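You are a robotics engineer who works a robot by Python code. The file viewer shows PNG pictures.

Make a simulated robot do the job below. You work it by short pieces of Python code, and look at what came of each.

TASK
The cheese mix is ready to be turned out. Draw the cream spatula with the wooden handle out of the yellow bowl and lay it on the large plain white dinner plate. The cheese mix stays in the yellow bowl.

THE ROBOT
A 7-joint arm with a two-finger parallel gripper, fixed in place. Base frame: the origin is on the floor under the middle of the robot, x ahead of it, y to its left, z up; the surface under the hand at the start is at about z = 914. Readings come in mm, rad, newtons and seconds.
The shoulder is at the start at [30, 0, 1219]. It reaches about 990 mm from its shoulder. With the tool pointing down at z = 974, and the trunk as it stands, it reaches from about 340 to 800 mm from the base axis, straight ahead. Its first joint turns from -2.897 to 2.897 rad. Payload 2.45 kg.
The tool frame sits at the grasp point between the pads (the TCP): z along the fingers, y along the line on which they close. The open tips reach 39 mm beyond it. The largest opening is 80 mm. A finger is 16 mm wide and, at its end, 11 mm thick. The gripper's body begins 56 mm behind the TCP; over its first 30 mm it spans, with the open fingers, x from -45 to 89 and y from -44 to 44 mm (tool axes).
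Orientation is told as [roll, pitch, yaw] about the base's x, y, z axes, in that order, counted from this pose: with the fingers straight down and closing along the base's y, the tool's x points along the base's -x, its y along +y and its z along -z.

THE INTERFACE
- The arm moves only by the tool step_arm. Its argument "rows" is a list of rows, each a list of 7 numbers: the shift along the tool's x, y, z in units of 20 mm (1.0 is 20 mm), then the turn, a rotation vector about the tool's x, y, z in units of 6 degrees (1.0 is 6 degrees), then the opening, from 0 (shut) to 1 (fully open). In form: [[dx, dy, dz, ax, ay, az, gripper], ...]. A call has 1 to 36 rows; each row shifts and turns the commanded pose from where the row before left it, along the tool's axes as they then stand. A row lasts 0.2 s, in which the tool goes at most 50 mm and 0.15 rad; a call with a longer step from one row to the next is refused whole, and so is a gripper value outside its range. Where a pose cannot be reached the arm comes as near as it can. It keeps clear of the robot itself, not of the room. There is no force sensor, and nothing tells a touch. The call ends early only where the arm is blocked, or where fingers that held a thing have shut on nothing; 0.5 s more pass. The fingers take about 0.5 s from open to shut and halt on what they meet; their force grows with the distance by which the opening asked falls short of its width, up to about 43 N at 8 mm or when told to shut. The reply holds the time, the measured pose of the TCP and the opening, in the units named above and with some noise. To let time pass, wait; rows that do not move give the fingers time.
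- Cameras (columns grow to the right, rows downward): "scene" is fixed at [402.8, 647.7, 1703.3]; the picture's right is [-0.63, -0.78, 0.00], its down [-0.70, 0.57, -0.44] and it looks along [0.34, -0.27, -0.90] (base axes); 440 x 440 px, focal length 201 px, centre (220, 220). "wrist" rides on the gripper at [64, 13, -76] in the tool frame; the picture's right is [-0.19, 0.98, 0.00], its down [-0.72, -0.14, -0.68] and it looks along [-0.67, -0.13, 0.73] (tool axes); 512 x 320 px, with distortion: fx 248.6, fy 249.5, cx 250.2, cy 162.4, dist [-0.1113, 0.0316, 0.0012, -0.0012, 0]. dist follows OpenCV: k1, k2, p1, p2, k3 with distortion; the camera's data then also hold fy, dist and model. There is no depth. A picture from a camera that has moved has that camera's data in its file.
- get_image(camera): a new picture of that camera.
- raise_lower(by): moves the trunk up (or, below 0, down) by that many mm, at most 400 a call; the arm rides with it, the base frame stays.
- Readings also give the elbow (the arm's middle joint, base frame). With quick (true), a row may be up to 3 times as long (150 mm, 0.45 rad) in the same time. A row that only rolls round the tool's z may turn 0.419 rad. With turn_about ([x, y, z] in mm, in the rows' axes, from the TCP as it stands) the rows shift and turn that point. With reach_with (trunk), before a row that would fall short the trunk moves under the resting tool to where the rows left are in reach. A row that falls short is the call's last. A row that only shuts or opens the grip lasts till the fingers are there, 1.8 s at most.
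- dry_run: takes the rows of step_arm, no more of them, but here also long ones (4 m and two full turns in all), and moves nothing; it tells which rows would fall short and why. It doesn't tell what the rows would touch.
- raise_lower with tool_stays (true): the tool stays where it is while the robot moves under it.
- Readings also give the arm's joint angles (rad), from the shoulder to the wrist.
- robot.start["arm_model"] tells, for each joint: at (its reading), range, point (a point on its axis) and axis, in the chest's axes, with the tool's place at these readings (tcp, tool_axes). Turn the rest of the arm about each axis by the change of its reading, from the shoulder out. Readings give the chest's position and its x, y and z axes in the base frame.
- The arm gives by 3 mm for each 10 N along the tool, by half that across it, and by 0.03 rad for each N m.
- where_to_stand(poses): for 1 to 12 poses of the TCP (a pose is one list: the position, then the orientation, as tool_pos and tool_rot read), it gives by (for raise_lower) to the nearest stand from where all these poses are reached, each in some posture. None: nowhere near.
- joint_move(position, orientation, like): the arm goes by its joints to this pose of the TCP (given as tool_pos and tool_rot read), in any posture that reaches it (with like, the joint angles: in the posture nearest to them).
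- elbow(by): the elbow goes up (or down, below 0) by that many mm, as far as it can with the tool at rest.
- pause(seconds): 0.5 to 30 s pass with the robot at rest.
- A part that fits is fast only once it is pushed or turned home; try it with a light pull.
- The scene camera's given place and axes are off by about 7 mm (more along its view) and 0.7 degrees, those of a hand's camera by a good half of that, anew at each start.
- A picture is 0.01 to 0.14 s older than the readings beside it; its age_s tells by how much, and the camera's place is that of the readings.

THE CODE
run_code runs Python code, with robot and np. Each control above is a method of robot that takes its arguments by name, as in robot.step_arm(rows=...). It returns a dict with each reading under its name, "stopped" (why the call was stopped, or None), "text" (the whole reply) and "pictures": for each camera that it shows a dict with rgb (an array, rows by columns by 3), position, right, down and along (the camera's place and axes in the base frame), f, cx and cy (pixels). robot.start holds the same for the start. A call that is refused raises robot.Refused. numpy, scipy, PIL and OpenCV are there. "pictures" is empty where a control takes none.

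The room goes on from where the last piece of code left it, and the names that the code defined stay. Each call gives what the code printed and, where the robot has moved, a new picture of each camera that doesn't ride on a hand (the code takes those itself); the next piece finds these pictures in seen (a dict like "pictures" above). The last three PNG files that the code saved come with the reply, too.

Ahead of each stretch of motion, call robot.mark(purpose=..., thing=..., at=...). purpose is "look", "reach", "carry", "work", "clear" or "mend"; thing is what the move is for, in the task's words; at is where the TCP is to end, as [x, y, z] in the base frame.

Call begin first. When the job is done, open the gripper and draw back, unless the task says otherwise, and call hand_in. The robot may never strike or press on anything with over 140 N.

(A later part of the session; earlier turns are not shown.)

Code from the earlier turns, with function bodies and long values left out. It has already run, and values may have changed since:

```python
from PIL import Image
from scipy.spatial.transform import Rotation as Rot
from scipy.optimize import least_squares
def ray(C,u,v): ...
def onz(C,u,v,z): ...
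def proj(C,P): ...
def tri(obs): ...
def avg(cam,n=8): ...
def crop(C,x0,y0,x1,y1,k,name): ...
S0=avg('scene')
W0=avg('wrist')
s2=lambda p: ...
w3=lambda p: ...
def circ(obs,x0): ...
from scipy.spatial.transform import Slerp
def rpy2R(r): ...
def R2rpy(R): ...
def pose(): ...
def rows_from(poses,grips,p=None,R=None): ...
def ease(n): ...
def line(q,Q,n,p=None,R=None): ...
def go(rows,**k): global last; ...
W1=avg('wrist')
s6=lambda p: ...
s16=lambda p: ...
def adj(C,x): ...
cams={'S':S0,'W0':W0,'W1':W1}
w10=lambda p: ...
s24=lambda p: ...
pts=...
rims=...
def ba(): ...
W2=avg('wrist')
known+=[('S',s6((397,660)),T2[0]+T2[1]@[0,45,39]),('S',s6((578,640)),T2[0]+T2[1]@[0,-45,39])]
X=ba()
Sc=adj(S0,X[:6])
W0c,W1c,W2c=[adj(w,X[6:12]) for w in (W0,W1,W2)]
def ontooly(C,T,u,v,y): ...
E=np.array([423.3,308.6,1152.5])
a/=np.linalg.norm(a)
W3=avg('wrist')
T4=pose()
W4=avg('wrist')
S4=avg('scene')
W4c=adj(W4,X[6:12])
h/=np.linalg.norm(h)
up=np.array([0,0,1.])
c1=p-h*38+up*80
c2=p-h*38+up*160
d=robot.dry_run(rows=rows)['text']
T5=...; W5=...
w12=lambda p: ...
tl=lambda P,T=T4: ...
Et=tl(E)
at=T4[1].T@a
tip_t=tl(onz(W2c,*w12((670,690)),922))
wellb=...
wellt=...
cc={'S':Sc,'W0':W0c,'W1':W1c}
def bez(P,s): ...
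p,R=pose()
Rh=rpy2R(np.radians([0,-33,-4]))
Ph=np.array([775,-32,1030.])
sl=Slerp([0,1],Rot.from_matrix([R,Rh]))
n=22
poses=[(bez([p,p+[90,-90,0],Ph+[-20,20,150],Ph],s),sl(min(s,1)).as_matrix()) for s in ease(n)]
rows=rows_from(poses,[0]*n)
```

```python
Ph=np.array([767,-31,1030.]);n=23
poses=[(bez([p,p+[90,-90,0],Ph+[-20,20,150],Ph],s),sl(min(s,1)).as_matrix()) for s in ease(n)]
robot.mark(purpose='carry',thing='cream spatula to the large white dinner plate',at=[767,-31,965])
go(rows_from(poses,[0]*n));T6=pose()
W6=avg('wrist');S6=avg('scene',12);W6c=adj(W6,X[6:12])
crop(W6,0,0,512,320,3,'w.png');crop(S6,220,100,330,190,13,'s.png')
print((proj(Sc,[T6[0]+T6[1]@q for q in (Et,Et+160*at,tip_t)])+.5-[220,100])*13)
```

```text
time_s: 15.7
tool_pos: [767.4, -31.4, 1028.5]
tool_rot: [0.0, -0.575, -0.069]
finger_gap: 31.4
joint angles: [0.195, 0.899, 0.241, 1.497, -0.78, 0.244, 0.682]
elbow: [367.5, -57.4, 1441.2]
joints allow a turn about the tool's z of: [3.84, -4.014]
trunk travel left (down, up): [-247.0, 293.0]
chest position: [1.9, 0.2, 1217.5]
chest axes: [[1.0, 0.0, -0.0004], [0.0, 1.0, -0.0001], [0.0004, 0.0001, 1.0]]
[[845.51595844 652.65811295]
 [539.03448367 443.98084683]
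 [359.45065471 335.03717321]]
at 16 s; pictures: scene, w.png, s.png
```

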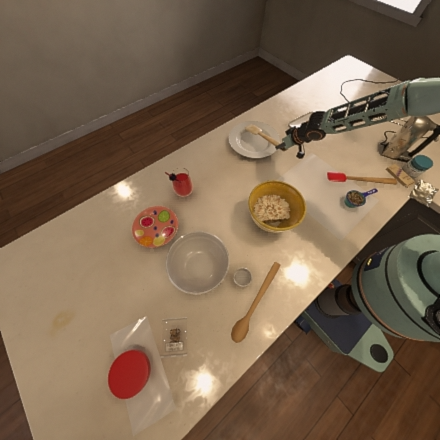

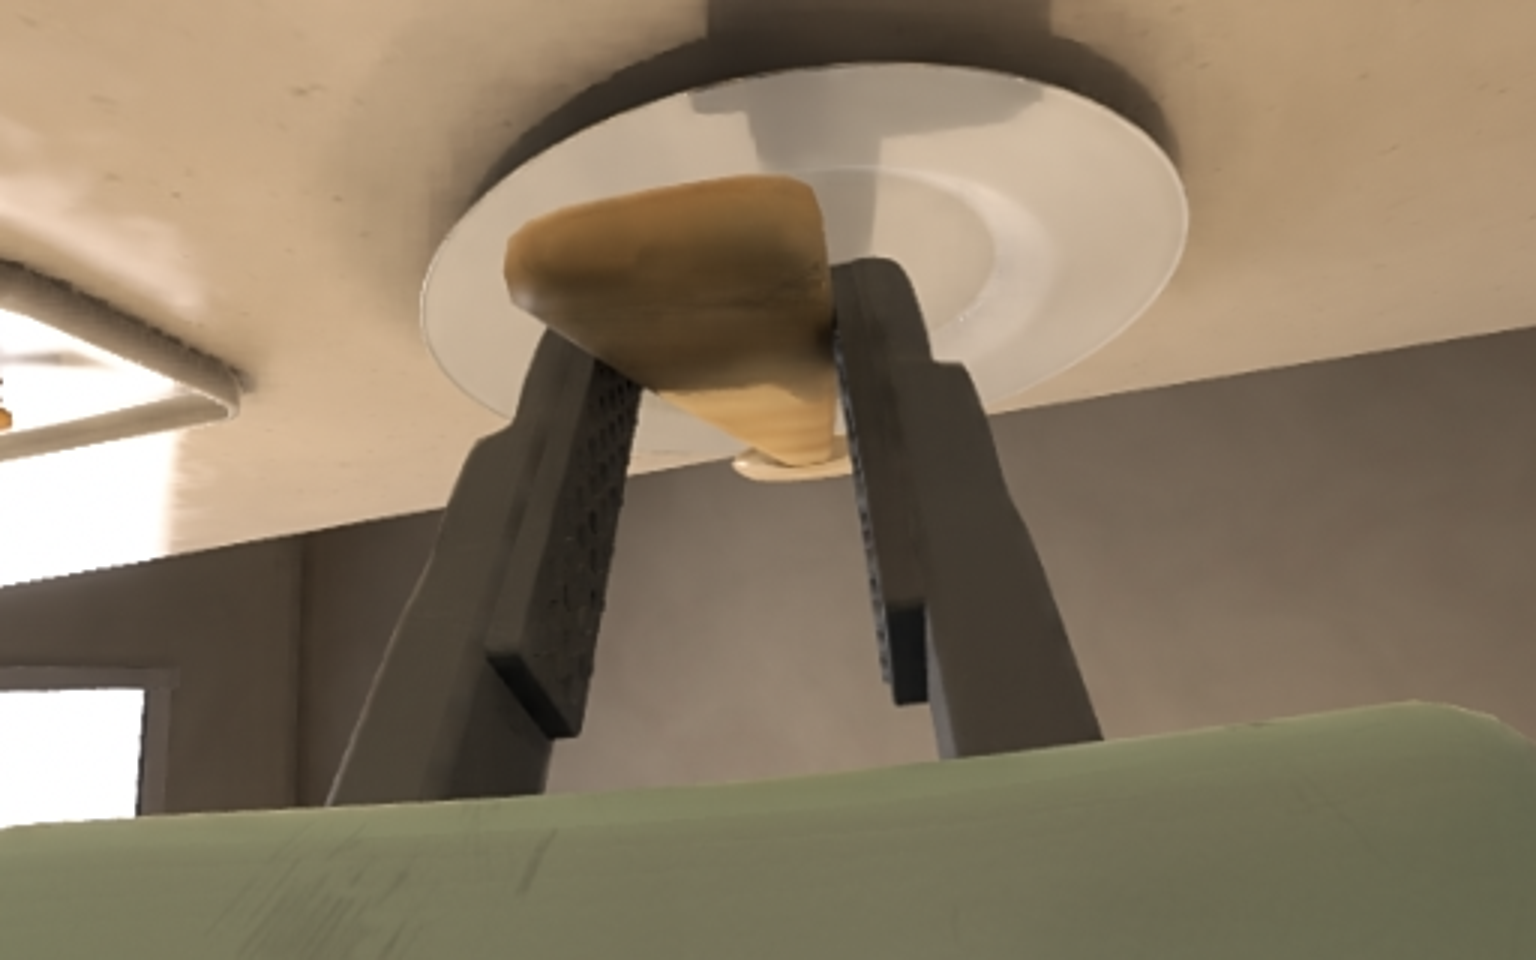

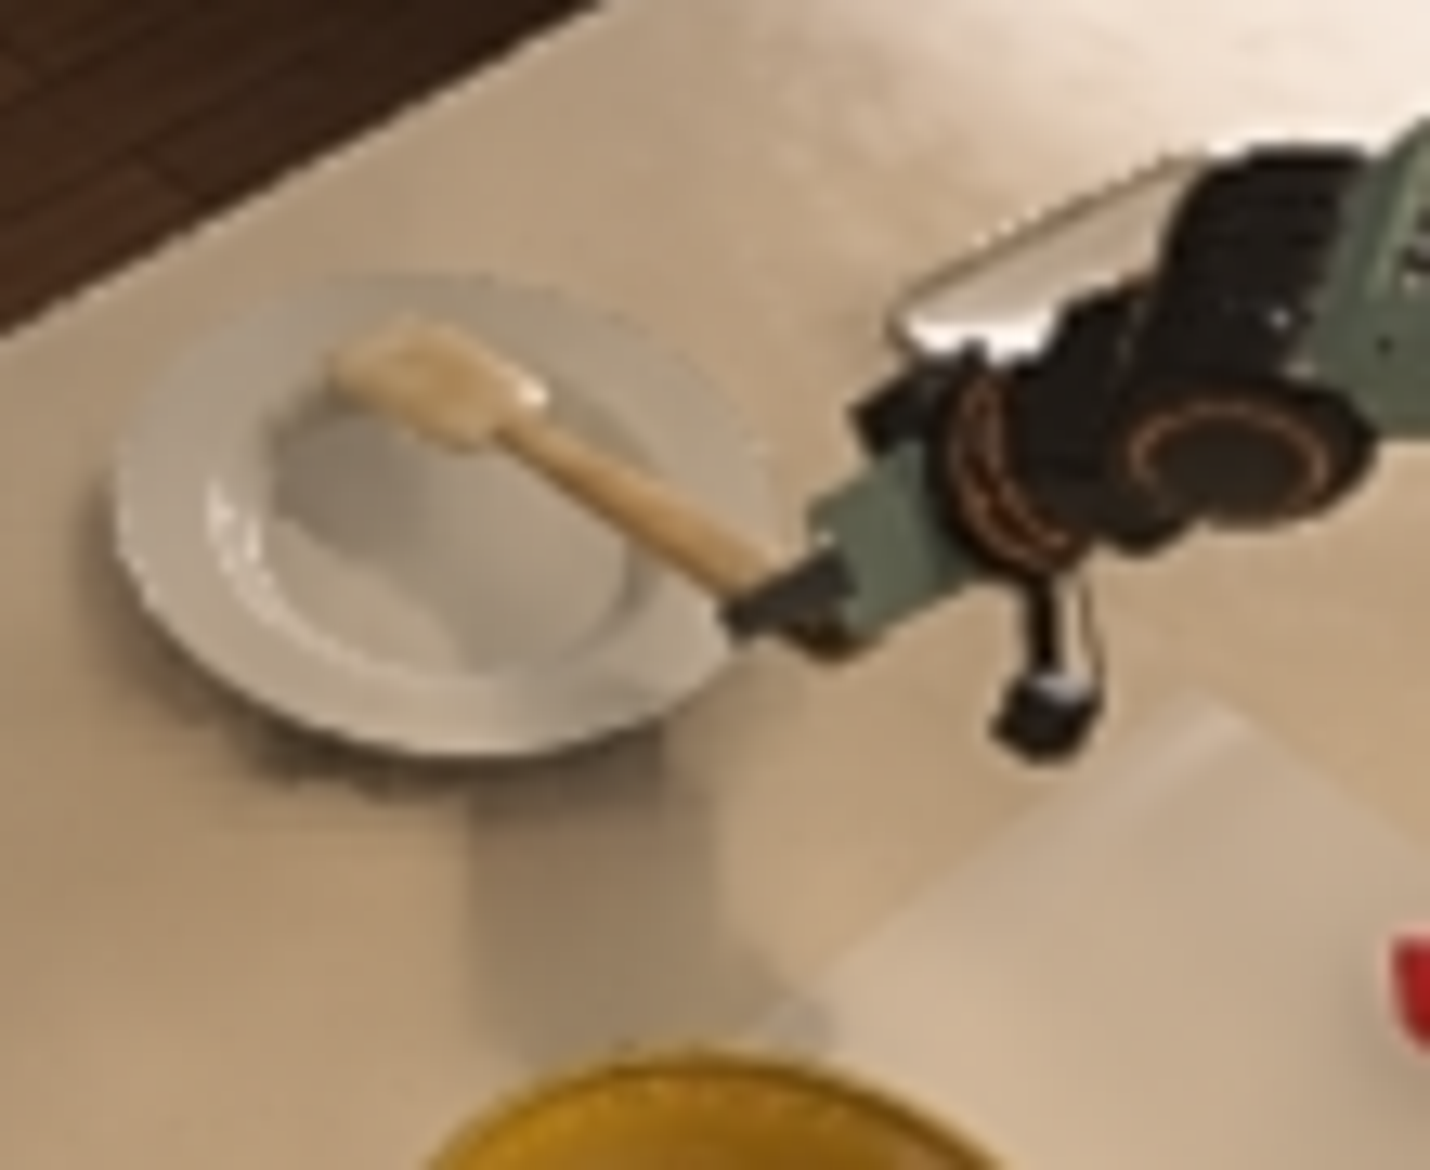

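```python
s13=lambda p:(220+p[0]/13-.5,100+p[1]/13-.5)
cams['W6']=W6;cams['W5']=W5;cams['W3']=W3
rims['plate']+=[('W6',w3(p)) for p in [(420,315),(445,235),(520,165),(680,93),(870,62),(1020,76),(1140,145),(1188,215),(1150,305),(1050,375),(460,388)]]
rims['plate'].remove(('W6',w3((1140,145))))
pts['paperNL'][0].extend([('W5',w3((399,338))),('W3',w3((212,349)))]);pts['paperNR'][0].extend([('W5',w3((217,593))),('W3',w3((19,678)))])
rims['bowl']+=[('W5',w3(p)) for p in [(638,520),(660,605),(730,678),(830,704),(1044,520),(1020,435),(660,445)]]
known+=[('S',s13((730,622)),T6[0]+T6[1]@[0,21,27])]
X=ba()
Sc=adj(S0,X[:6]);W0c,W1c,W2c,W3c,W6c=[adj(w,X[6:12]) for w in (W0,W1,W2,W3,W6)]
for q,y in [((365,340),2),((330,368),24),((410,320),-20),((505,425),2),((620,503),2),((745,580),1),((845,650),1),((470,450),27),((547,392),-23)]: 
    t=ontooly(Sc,T6,*s13(q),y);print(q,t.round(1),(T6[0]+T6[1]@t).round(1))
for z in (916,920,924):
    print(z,[round(np.linalg.norm(onz(W6c,*w3(p),z)[:2]-X[-8:-6]),1) for p in [(995,245),(965,200),(920,175),(975,300),(940,330)]])
print([(T6[0]+T6[1]@q).round(1) for q in (Et,Et+40*at,Et+160*at,tip_t)])
print(T6[1].T@(W6c['position']-T6[0]))
for q in [(790,480),(733,465),(760,448),(840,436)]:
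    p0,d=ray(W6c,*w3(q));print(q,[(p0+d*(x-p0[0])/d[0]).round(1) for x in (920,960,1005)])
```

```text
[ 1.53  0.09  1.36 -0.22  0.89  0.01  1.38  3.16  5.3   0.14  0.2  -0.12] 0.5284407333402952
paperFR [ 690.7 -225.8  914. ]
paperNR [ 305.8 -237.2  913.4]
redA [ 559.8 -179.2  917.3]
trayA [ 903.  -274.4  925.1]
trayB [ 812.5 -284.7  906.5]
trayC [ 892.7 -462.   927.9]
trayD [ 800.3 -491.3  902.7]
cupH [ 346.  -240.1  950.6]
lime [854.4 578.  920. ]
hend [ 422.4  309.  1152.9]
paperNL [298.   64.5 913.7]
[ 939.2  -40.   936.1  135.4  559.9  223.5 1039.6  109.9]
[ 0.3  0.   0.2 -0.4  1.5  0.   0.5  1.1  1.3  0.4  0.6 -0.3 -0.1 -0.5
  0.1 -0.3  0.  -0.9 -0.5 -0.4  0.5  0.2 -1.   0.2 -1.2 -0.6  0.9 -0.3
 -0.4  0.2 -0.3 -0.1  0.3  0.2  0.3 -0.3  0.3 -0.3  0.   0.5 -0.5 -0.1
  0.2  0.4  0.6 -0.3 -0.1  0.3  0.6 -0.3 -0.   0.  -0.  -0.   0.3 -0.3
  0.2 -0.  -0.1 -0.2  0.   0.7 -0.1  0.5  0.4  1.8 -0.3  0.7  0.2 -0.2
 -0.5  1.3  0.5 -0.1  0.2  0.  -1.5  0.7 -0.2 -0.2  0.1 -0.2  0.7 -0.
 -0.6 -1.1  0.3  0.5 -0.7  0.1  0.5 -0.8  0.5 -0.2 -0.3 -0.4 -0.5 -0.1
  0.5  0.5  1.   0.2 -0.   0.4  0.4 -0.1 -0.2 -0.1 -0.1 -0.2 -0.1 -0.1
  0.2  0.7 -0.3 -0.2  0.6 -0.2 -0.7  0.5 -0.1 -1.4 -0.6 -0.2  0.5  0.6
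 -1.2 -0.2 -0.  -0.1  0.1 -0.2  0.2 -0.5 -0.2  0.  -0.2  0.6  1.  -0.1
 -0.1  0.4  1.4  0.3  0.  -0.  -0.2  0.3 -0.4  0.   0.4  0.3  0.2 -0.5
 -0.4 -0.  -0.5  0.5  0.2 -0.3 -0.1  0.2  0.5  0.  -0.   0.5 -0.  -0.5
 -0.7 -1.1 -1.4 -0.5 -0.7  0.3]
(365, 340) [-164.4    2.   176.8] [1001.1  -45.5  969.6]
(330, 368) [-160.5   24.   173.8] [997.7 -23.3 969.9]
(410, 320) [-163.3  -20.   175.5] [998.  -67.4 970. ]
(505, 425) [-104.5    2.   117.6] [918.8 -39.9 986.6]
(620, 503) [-56.4   2.   74.6] [855.2 -35.5 996.6]
(745, 580) [-9.7  1.  30.2] [ 792.   -32.1 1008.4]
(845, 650) [28.   1.  -2.4] [ 742.7  -28.7 1015.3]
(470, 450) [-101.6   27.   108.7] [913.3 -14.4 992.5]
(547, 392) [-108.3  -23.   119.8] [921.5 -65.1 986.9]
916 [np.float64(76.6), np.float64(75.7), np.float64(76.9), np.float64(78.5), np.float64(80.2)]
920 [np.float64(76.3), np.float64(78.4), np.float64(80.9), np.float64(74.2), np.float64(73.5)]
924 [np.float64(76.7), np.float64(81.4), np.float64(85.1), np.float64(70.7), np.float64(67.4)]
[array([ 742.2,  -28.7, 1013.5]), array([ 781.7,  -31.2, 1007.7]), array([900.2, -38.5, 990.4]), array([1004.5,  -45.3,  969.1])]
[ 58.42732053  13.45480326 -74.04891983]
(790, 480) [array([920., -48., 994.]), array([960. , -54.1, 983.2]), array([1005. ,  -60.8,  971.1])]
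(733, 465) [array([920. , -67.1, 985.5]), array([960. , -76.3, 973.3]), array([1005. ,  -86.7,  959.6])]
(760, 448) [array([920. , -57. , 981.1]), array([960. , -64.6, 968.1]), array([1005. ,  -73. ,  953.6])]
(840, 436) [array([920. , -29.3, 981.7]), array([960. , -32.2, 968.8]), array([1005. ,  -35.4,  954.4])]
at 16 s; pictures: none, as the robot has not moved
```

```python
Rp=rpy2R(np.radians([0,-37,-4]));Pp=np.array([772.5,-31,964.])
n=9
rows=rows_from(line(Pp,Rp,n),[0]*n)
d=robot.dry_run(rows=rows)['text'];print(d)
if d.startswith('every row'):
    robot.mark(purpose='carry',thing='cream spatula onto the large white dinner plate',at=[772,-31,964])
    go(rows);T7=pose()
    W7=avg('wrist');S7=avg('scene',12);W7c=adj(W7,X[6:12])
    crop(W7,0,0,512,320,3,'w.png');crop(S7,220,100,330,190,13,'s.png')
    Image.fromarray(np.vstack([W6['rgb'][50:170,150:330],W7['rgb'][50:170,150:330]])).resize((1080,1440),Image.BICUBIC).save('c.png')
```

```text
every row is in reach
time_s: 18.0
tool_pos: [771.6, -30.6, 963.0]
tool_rot: [0.001, -0.647, -0.067]
finger_gap: 31.4
joint angles: [0.01, 1.004, -0.04, 1.496, -0.768, -0.005, 0.819]
elbow: [394.0, -7.6, 1403.4]
joints allow a turn about the tool's z of: [5.76, -5.411]
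trunk travel left (down, up): [-247.0, 293.0]
chest position: [1.9, 0.1, 1217.5]
chest axes: [[1.0, 0.0, -0.0004], [0.0, 1.0, 0.0], [0.0004, 0.0, 1.0]]
at 18 s; pictures: scene, w.png, s.png, c.png
```

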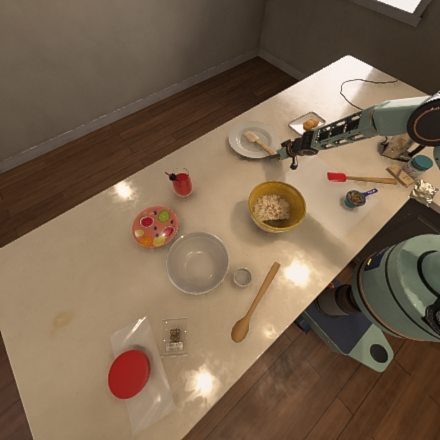

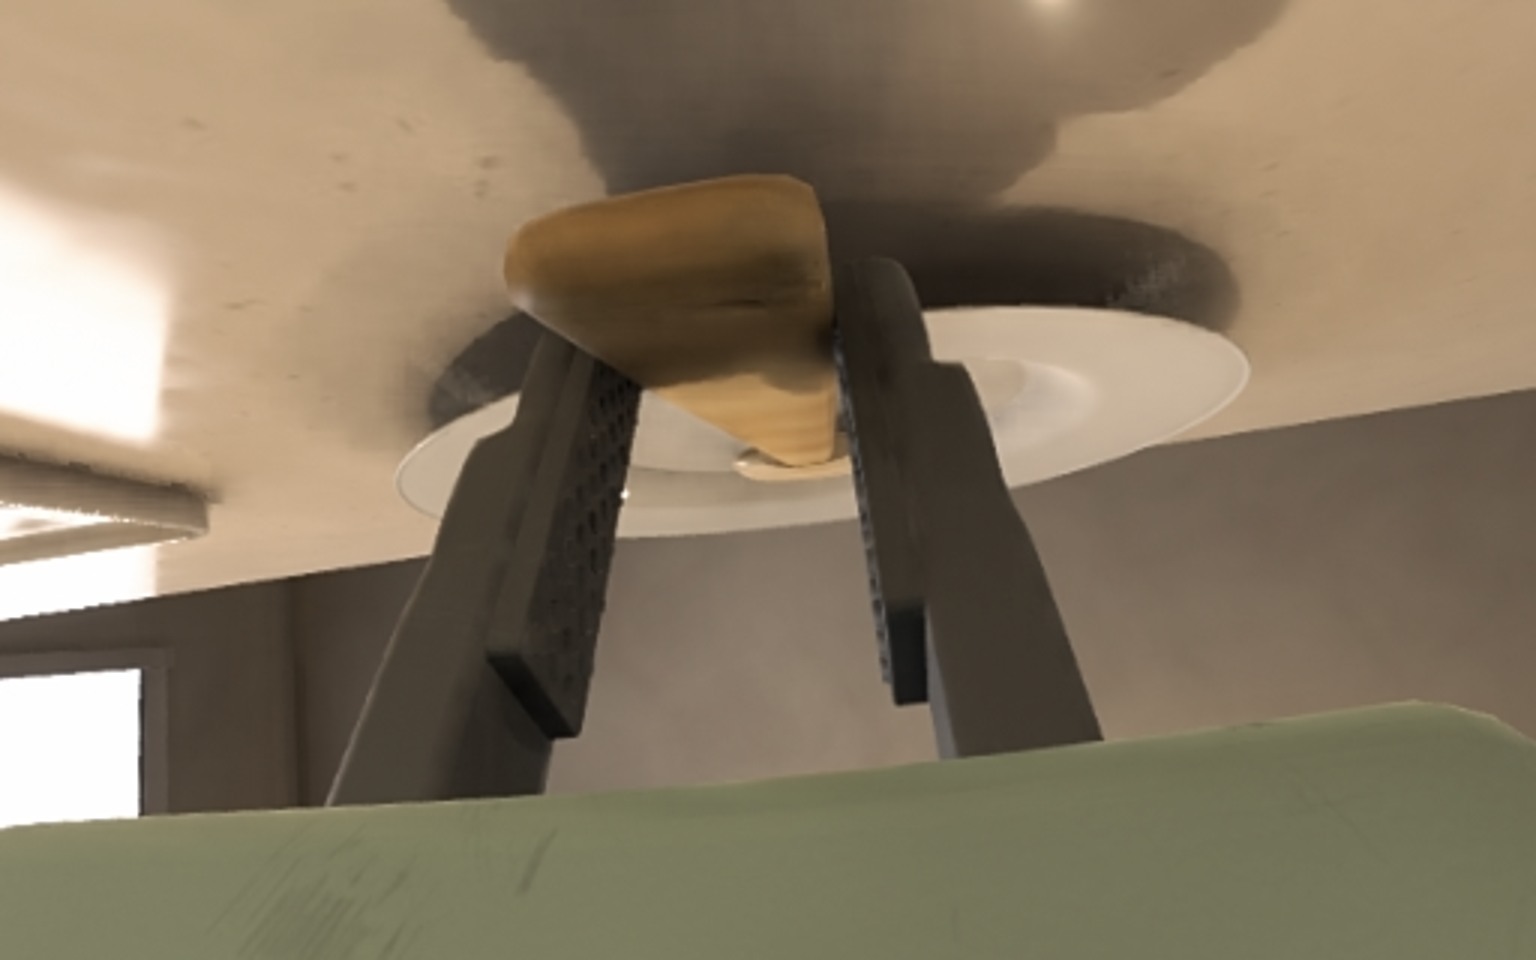

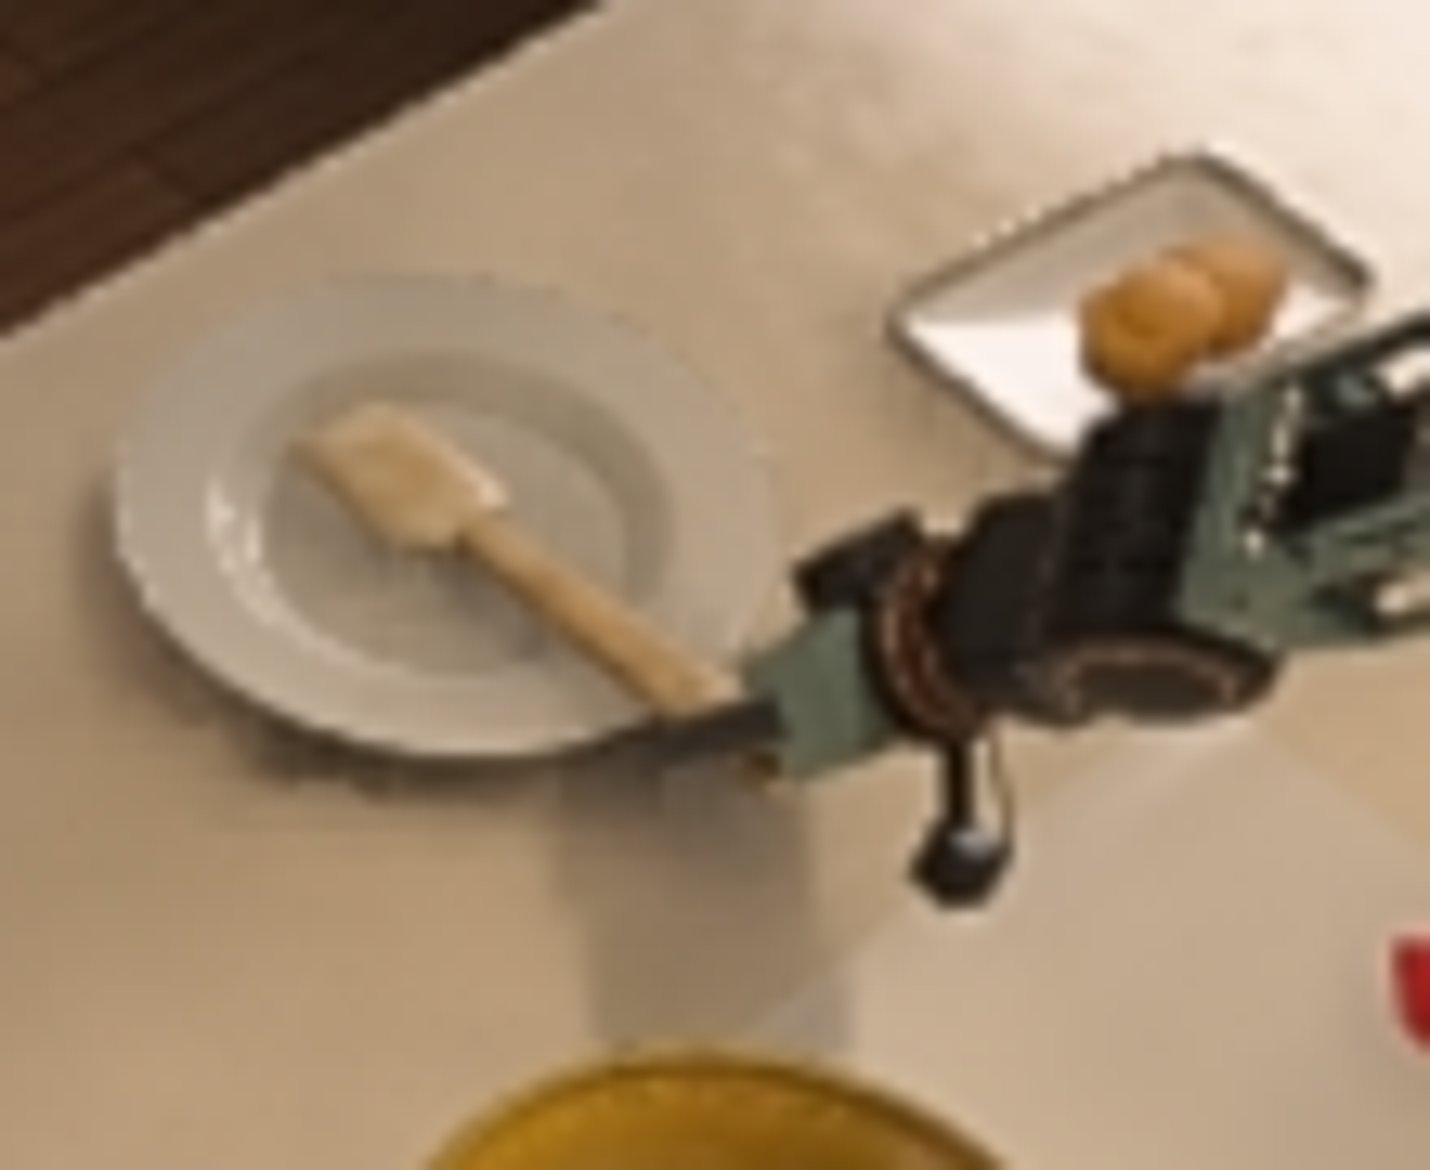

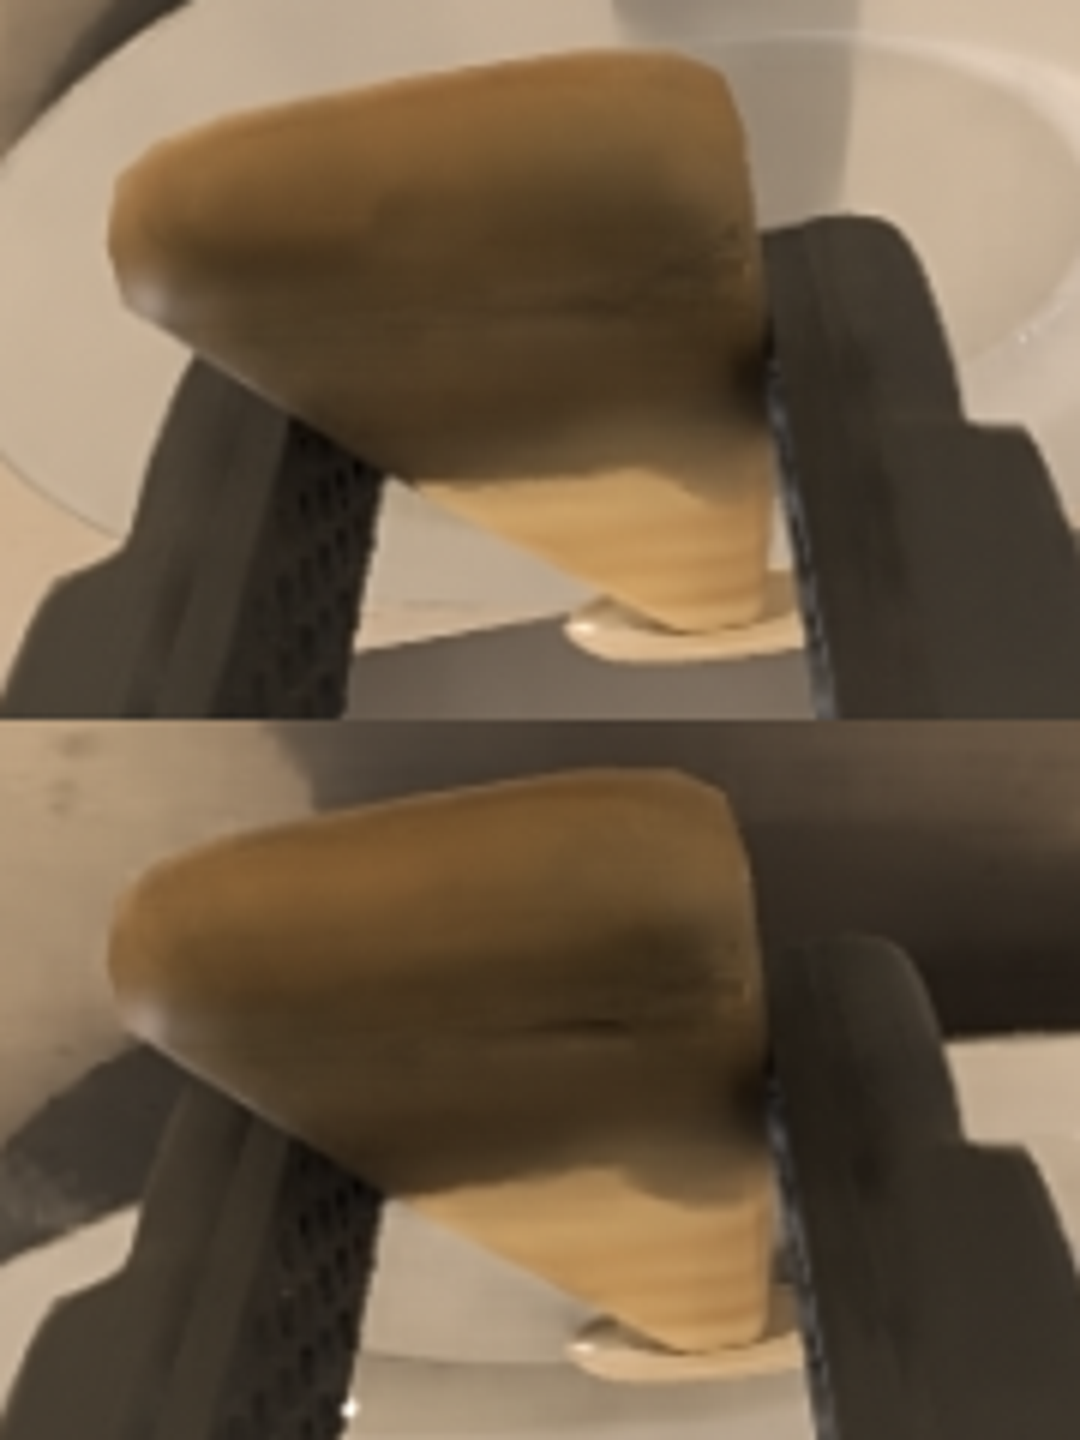

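```python
ob=[(W7c,*w3(p)) for p in [(395,480),(430,436),(510,396),(940,310),(1050,305),(1160,316),(1250,370),(1200,420),(1050,481),(750,531),(420,513)]]
ob+=[(adj(cams[c],X[:6] if c=='S' else X[6:12]),*uv) for c,uv in rims['plate']]
fit=circ(ob,[939,-40,936,135]);print(fit)
p,R=pose();end=p+[-60,4,110]
n=9
poses=[(p,R)]+[(bez([p,p-R[:,2]*45+[0,0,10],end],s),R) for s in ease(n)]
rows=rows_from(poses,[.6,.6,.6,.65,.75,.85,.95,1,1,1]);rows[0]=[0,0,0,0,0,0,.6]
d=robot.dry_run(rows=rows)['text'];print(d)
if d.startswith('every row') and abs(fit[0][2]-936)<3:
    robot.mark(purpose='clear',thing='cream spatula on the white dinner plate',at=[float(v) for v in end.round()])
    go(rows)
    W8=avg('wrist');S8=avg('scene',12);W8c=adj(W8,X[6:12])
    crop(W8,0,0,512,320,3,'w.png');crop(S8,210,100,350,250,9,'s.png')
    Image.fromarray(np.clip(np.abs(S8['rgb'].astype(int)-S0['rgb'])*3,0,255).astype(np.uint8)).resize((1100,1100)).save('c.png')
```

```text
(array([936.1, -38.6, 938.7, 134.4]), array([-0.4, -0. ,  0.2, -0. ,  0.8, -0.2, -1.7, -3.4,  5.8, -0. ,  0.3,
        1.6,  2.1,  0.3,  1.7, -0.9, -2.5, -3.6,  1.1,  2.2, -0. ,  0.4,
        1.3, -2.1,  1.1, -0.9, -1. , -1.1, -1.1, -0.2,  1.3,  2.1,  3.7,
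        1.7,  0.3,  0.5, -0.2, -1. , -0.3,  0.4,  0.5,  0.2,  0.1, -0.3,
       -1.4, -1.5, -4.9, -1.1]))
every row is in reach
time_s: 20.9
tool_pos: [710.9, -26.3, 1074.6]
tool_rot: [-0.003, -0.65, -0.067]
finger_gap: 80.0
joint angles: [0.042, 0.7, 0.014, 1.758, -0.754, 0.047, 0.775]
elbow: [321.7, -10.5, 1502.9]
joints allow a turn about the tool's z of: [4.189, -4.363]
trunk travel left (down, up): [-247.0, 293.0]
chest position: [1.7, 0.1, 1217.5]
chest axes: [[1.0, 0.0, -0.0003], [0.0, 1.0, 0.0], [0.0003, 0.0, 1.0]]
at 21 s; pictures: scene, w.png, s.png, c.png
```

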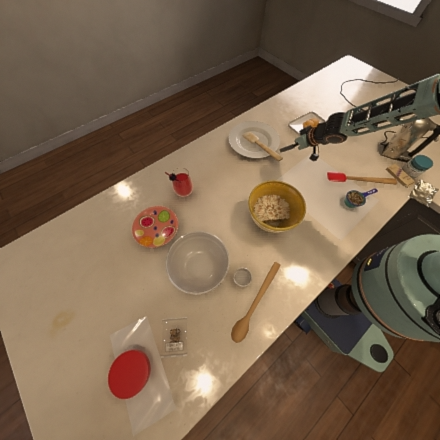

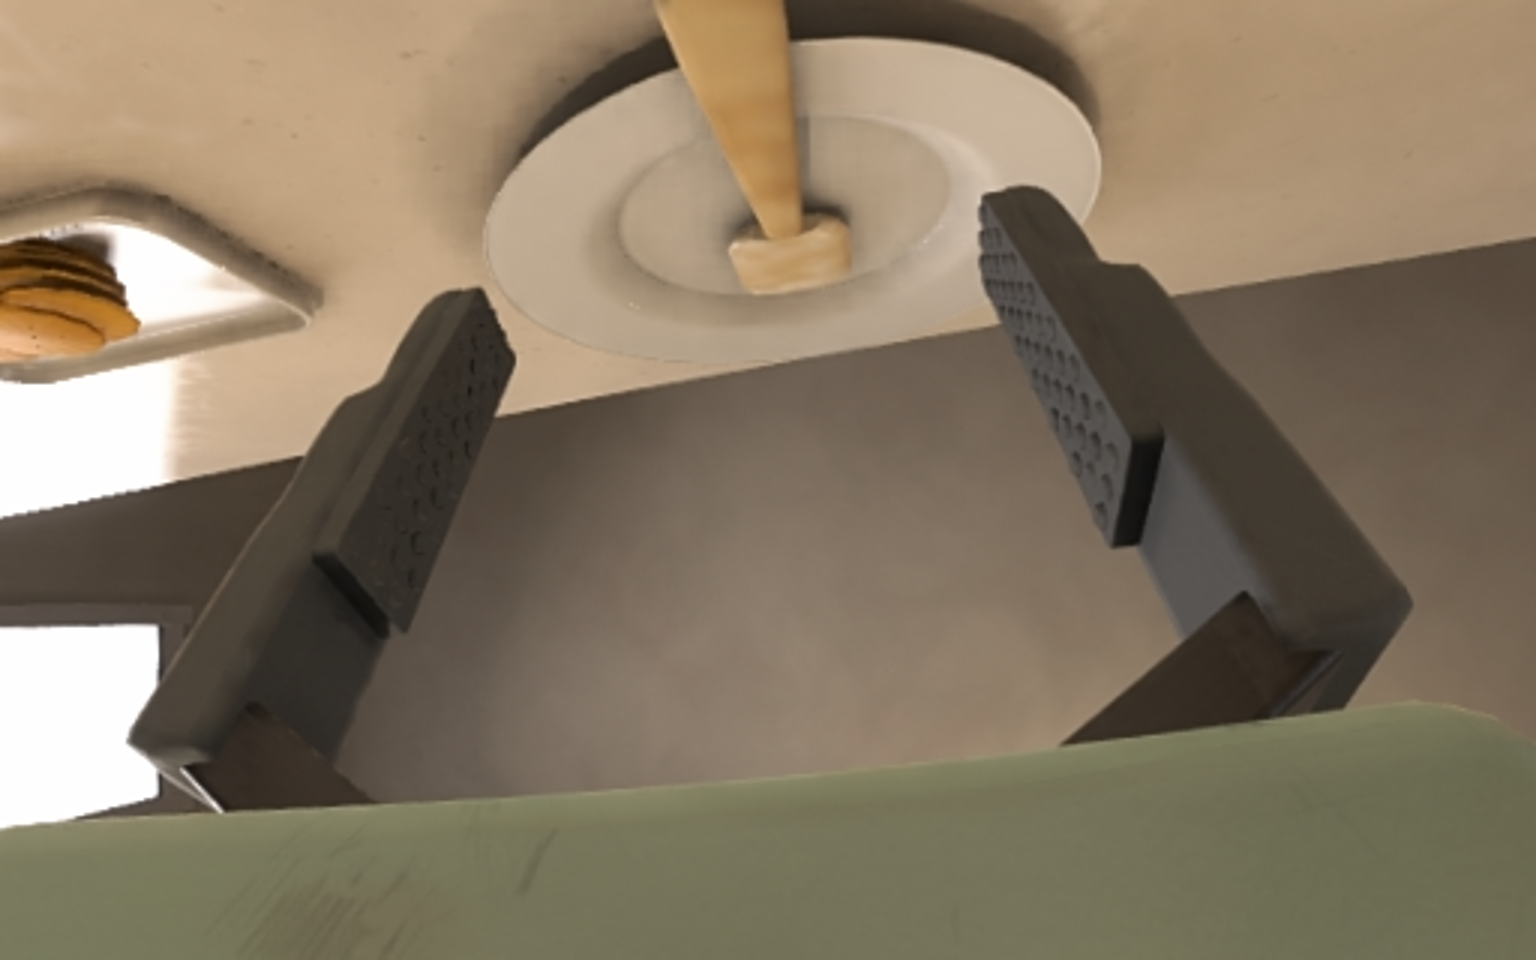

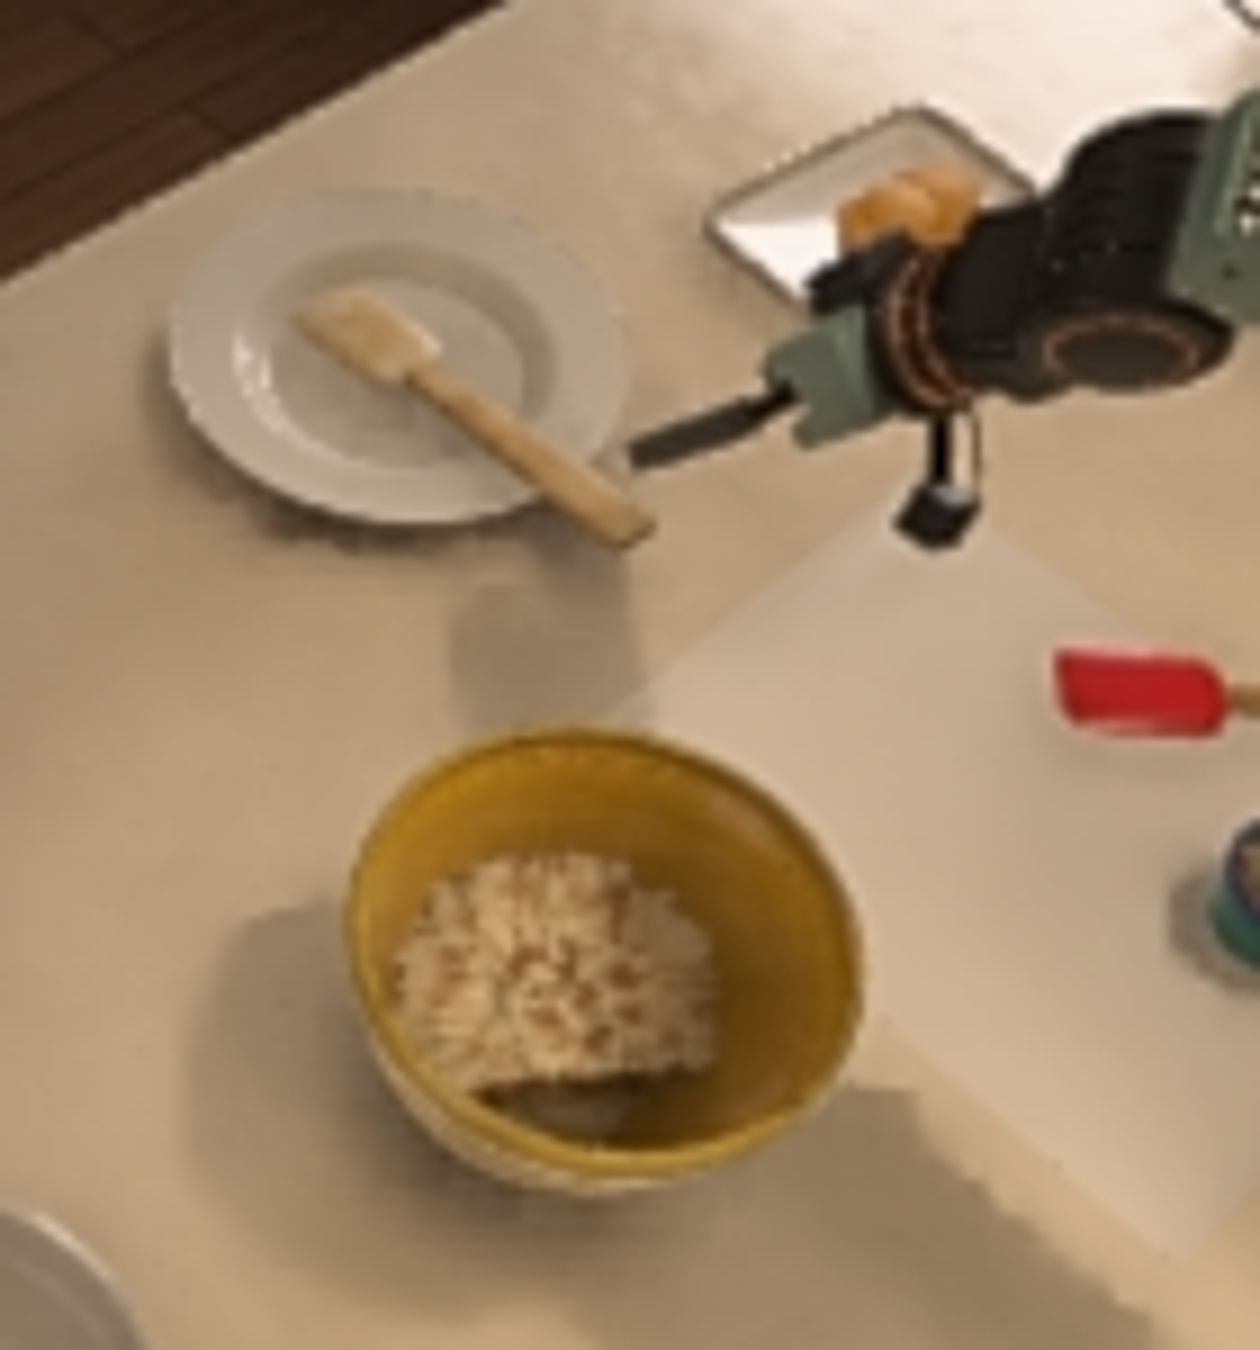

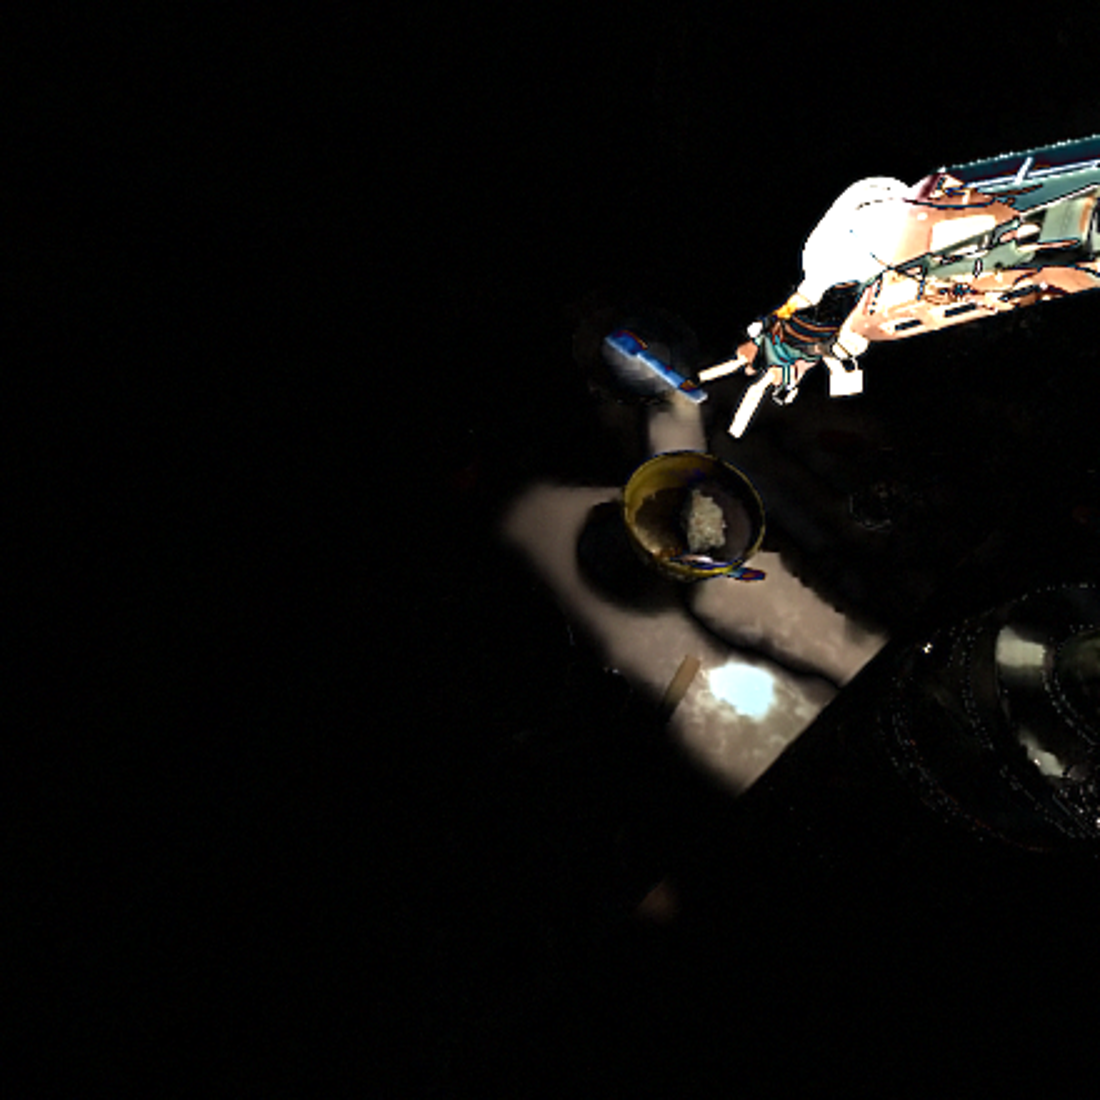

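Request:
hand_in()

```text
Handed in.
```

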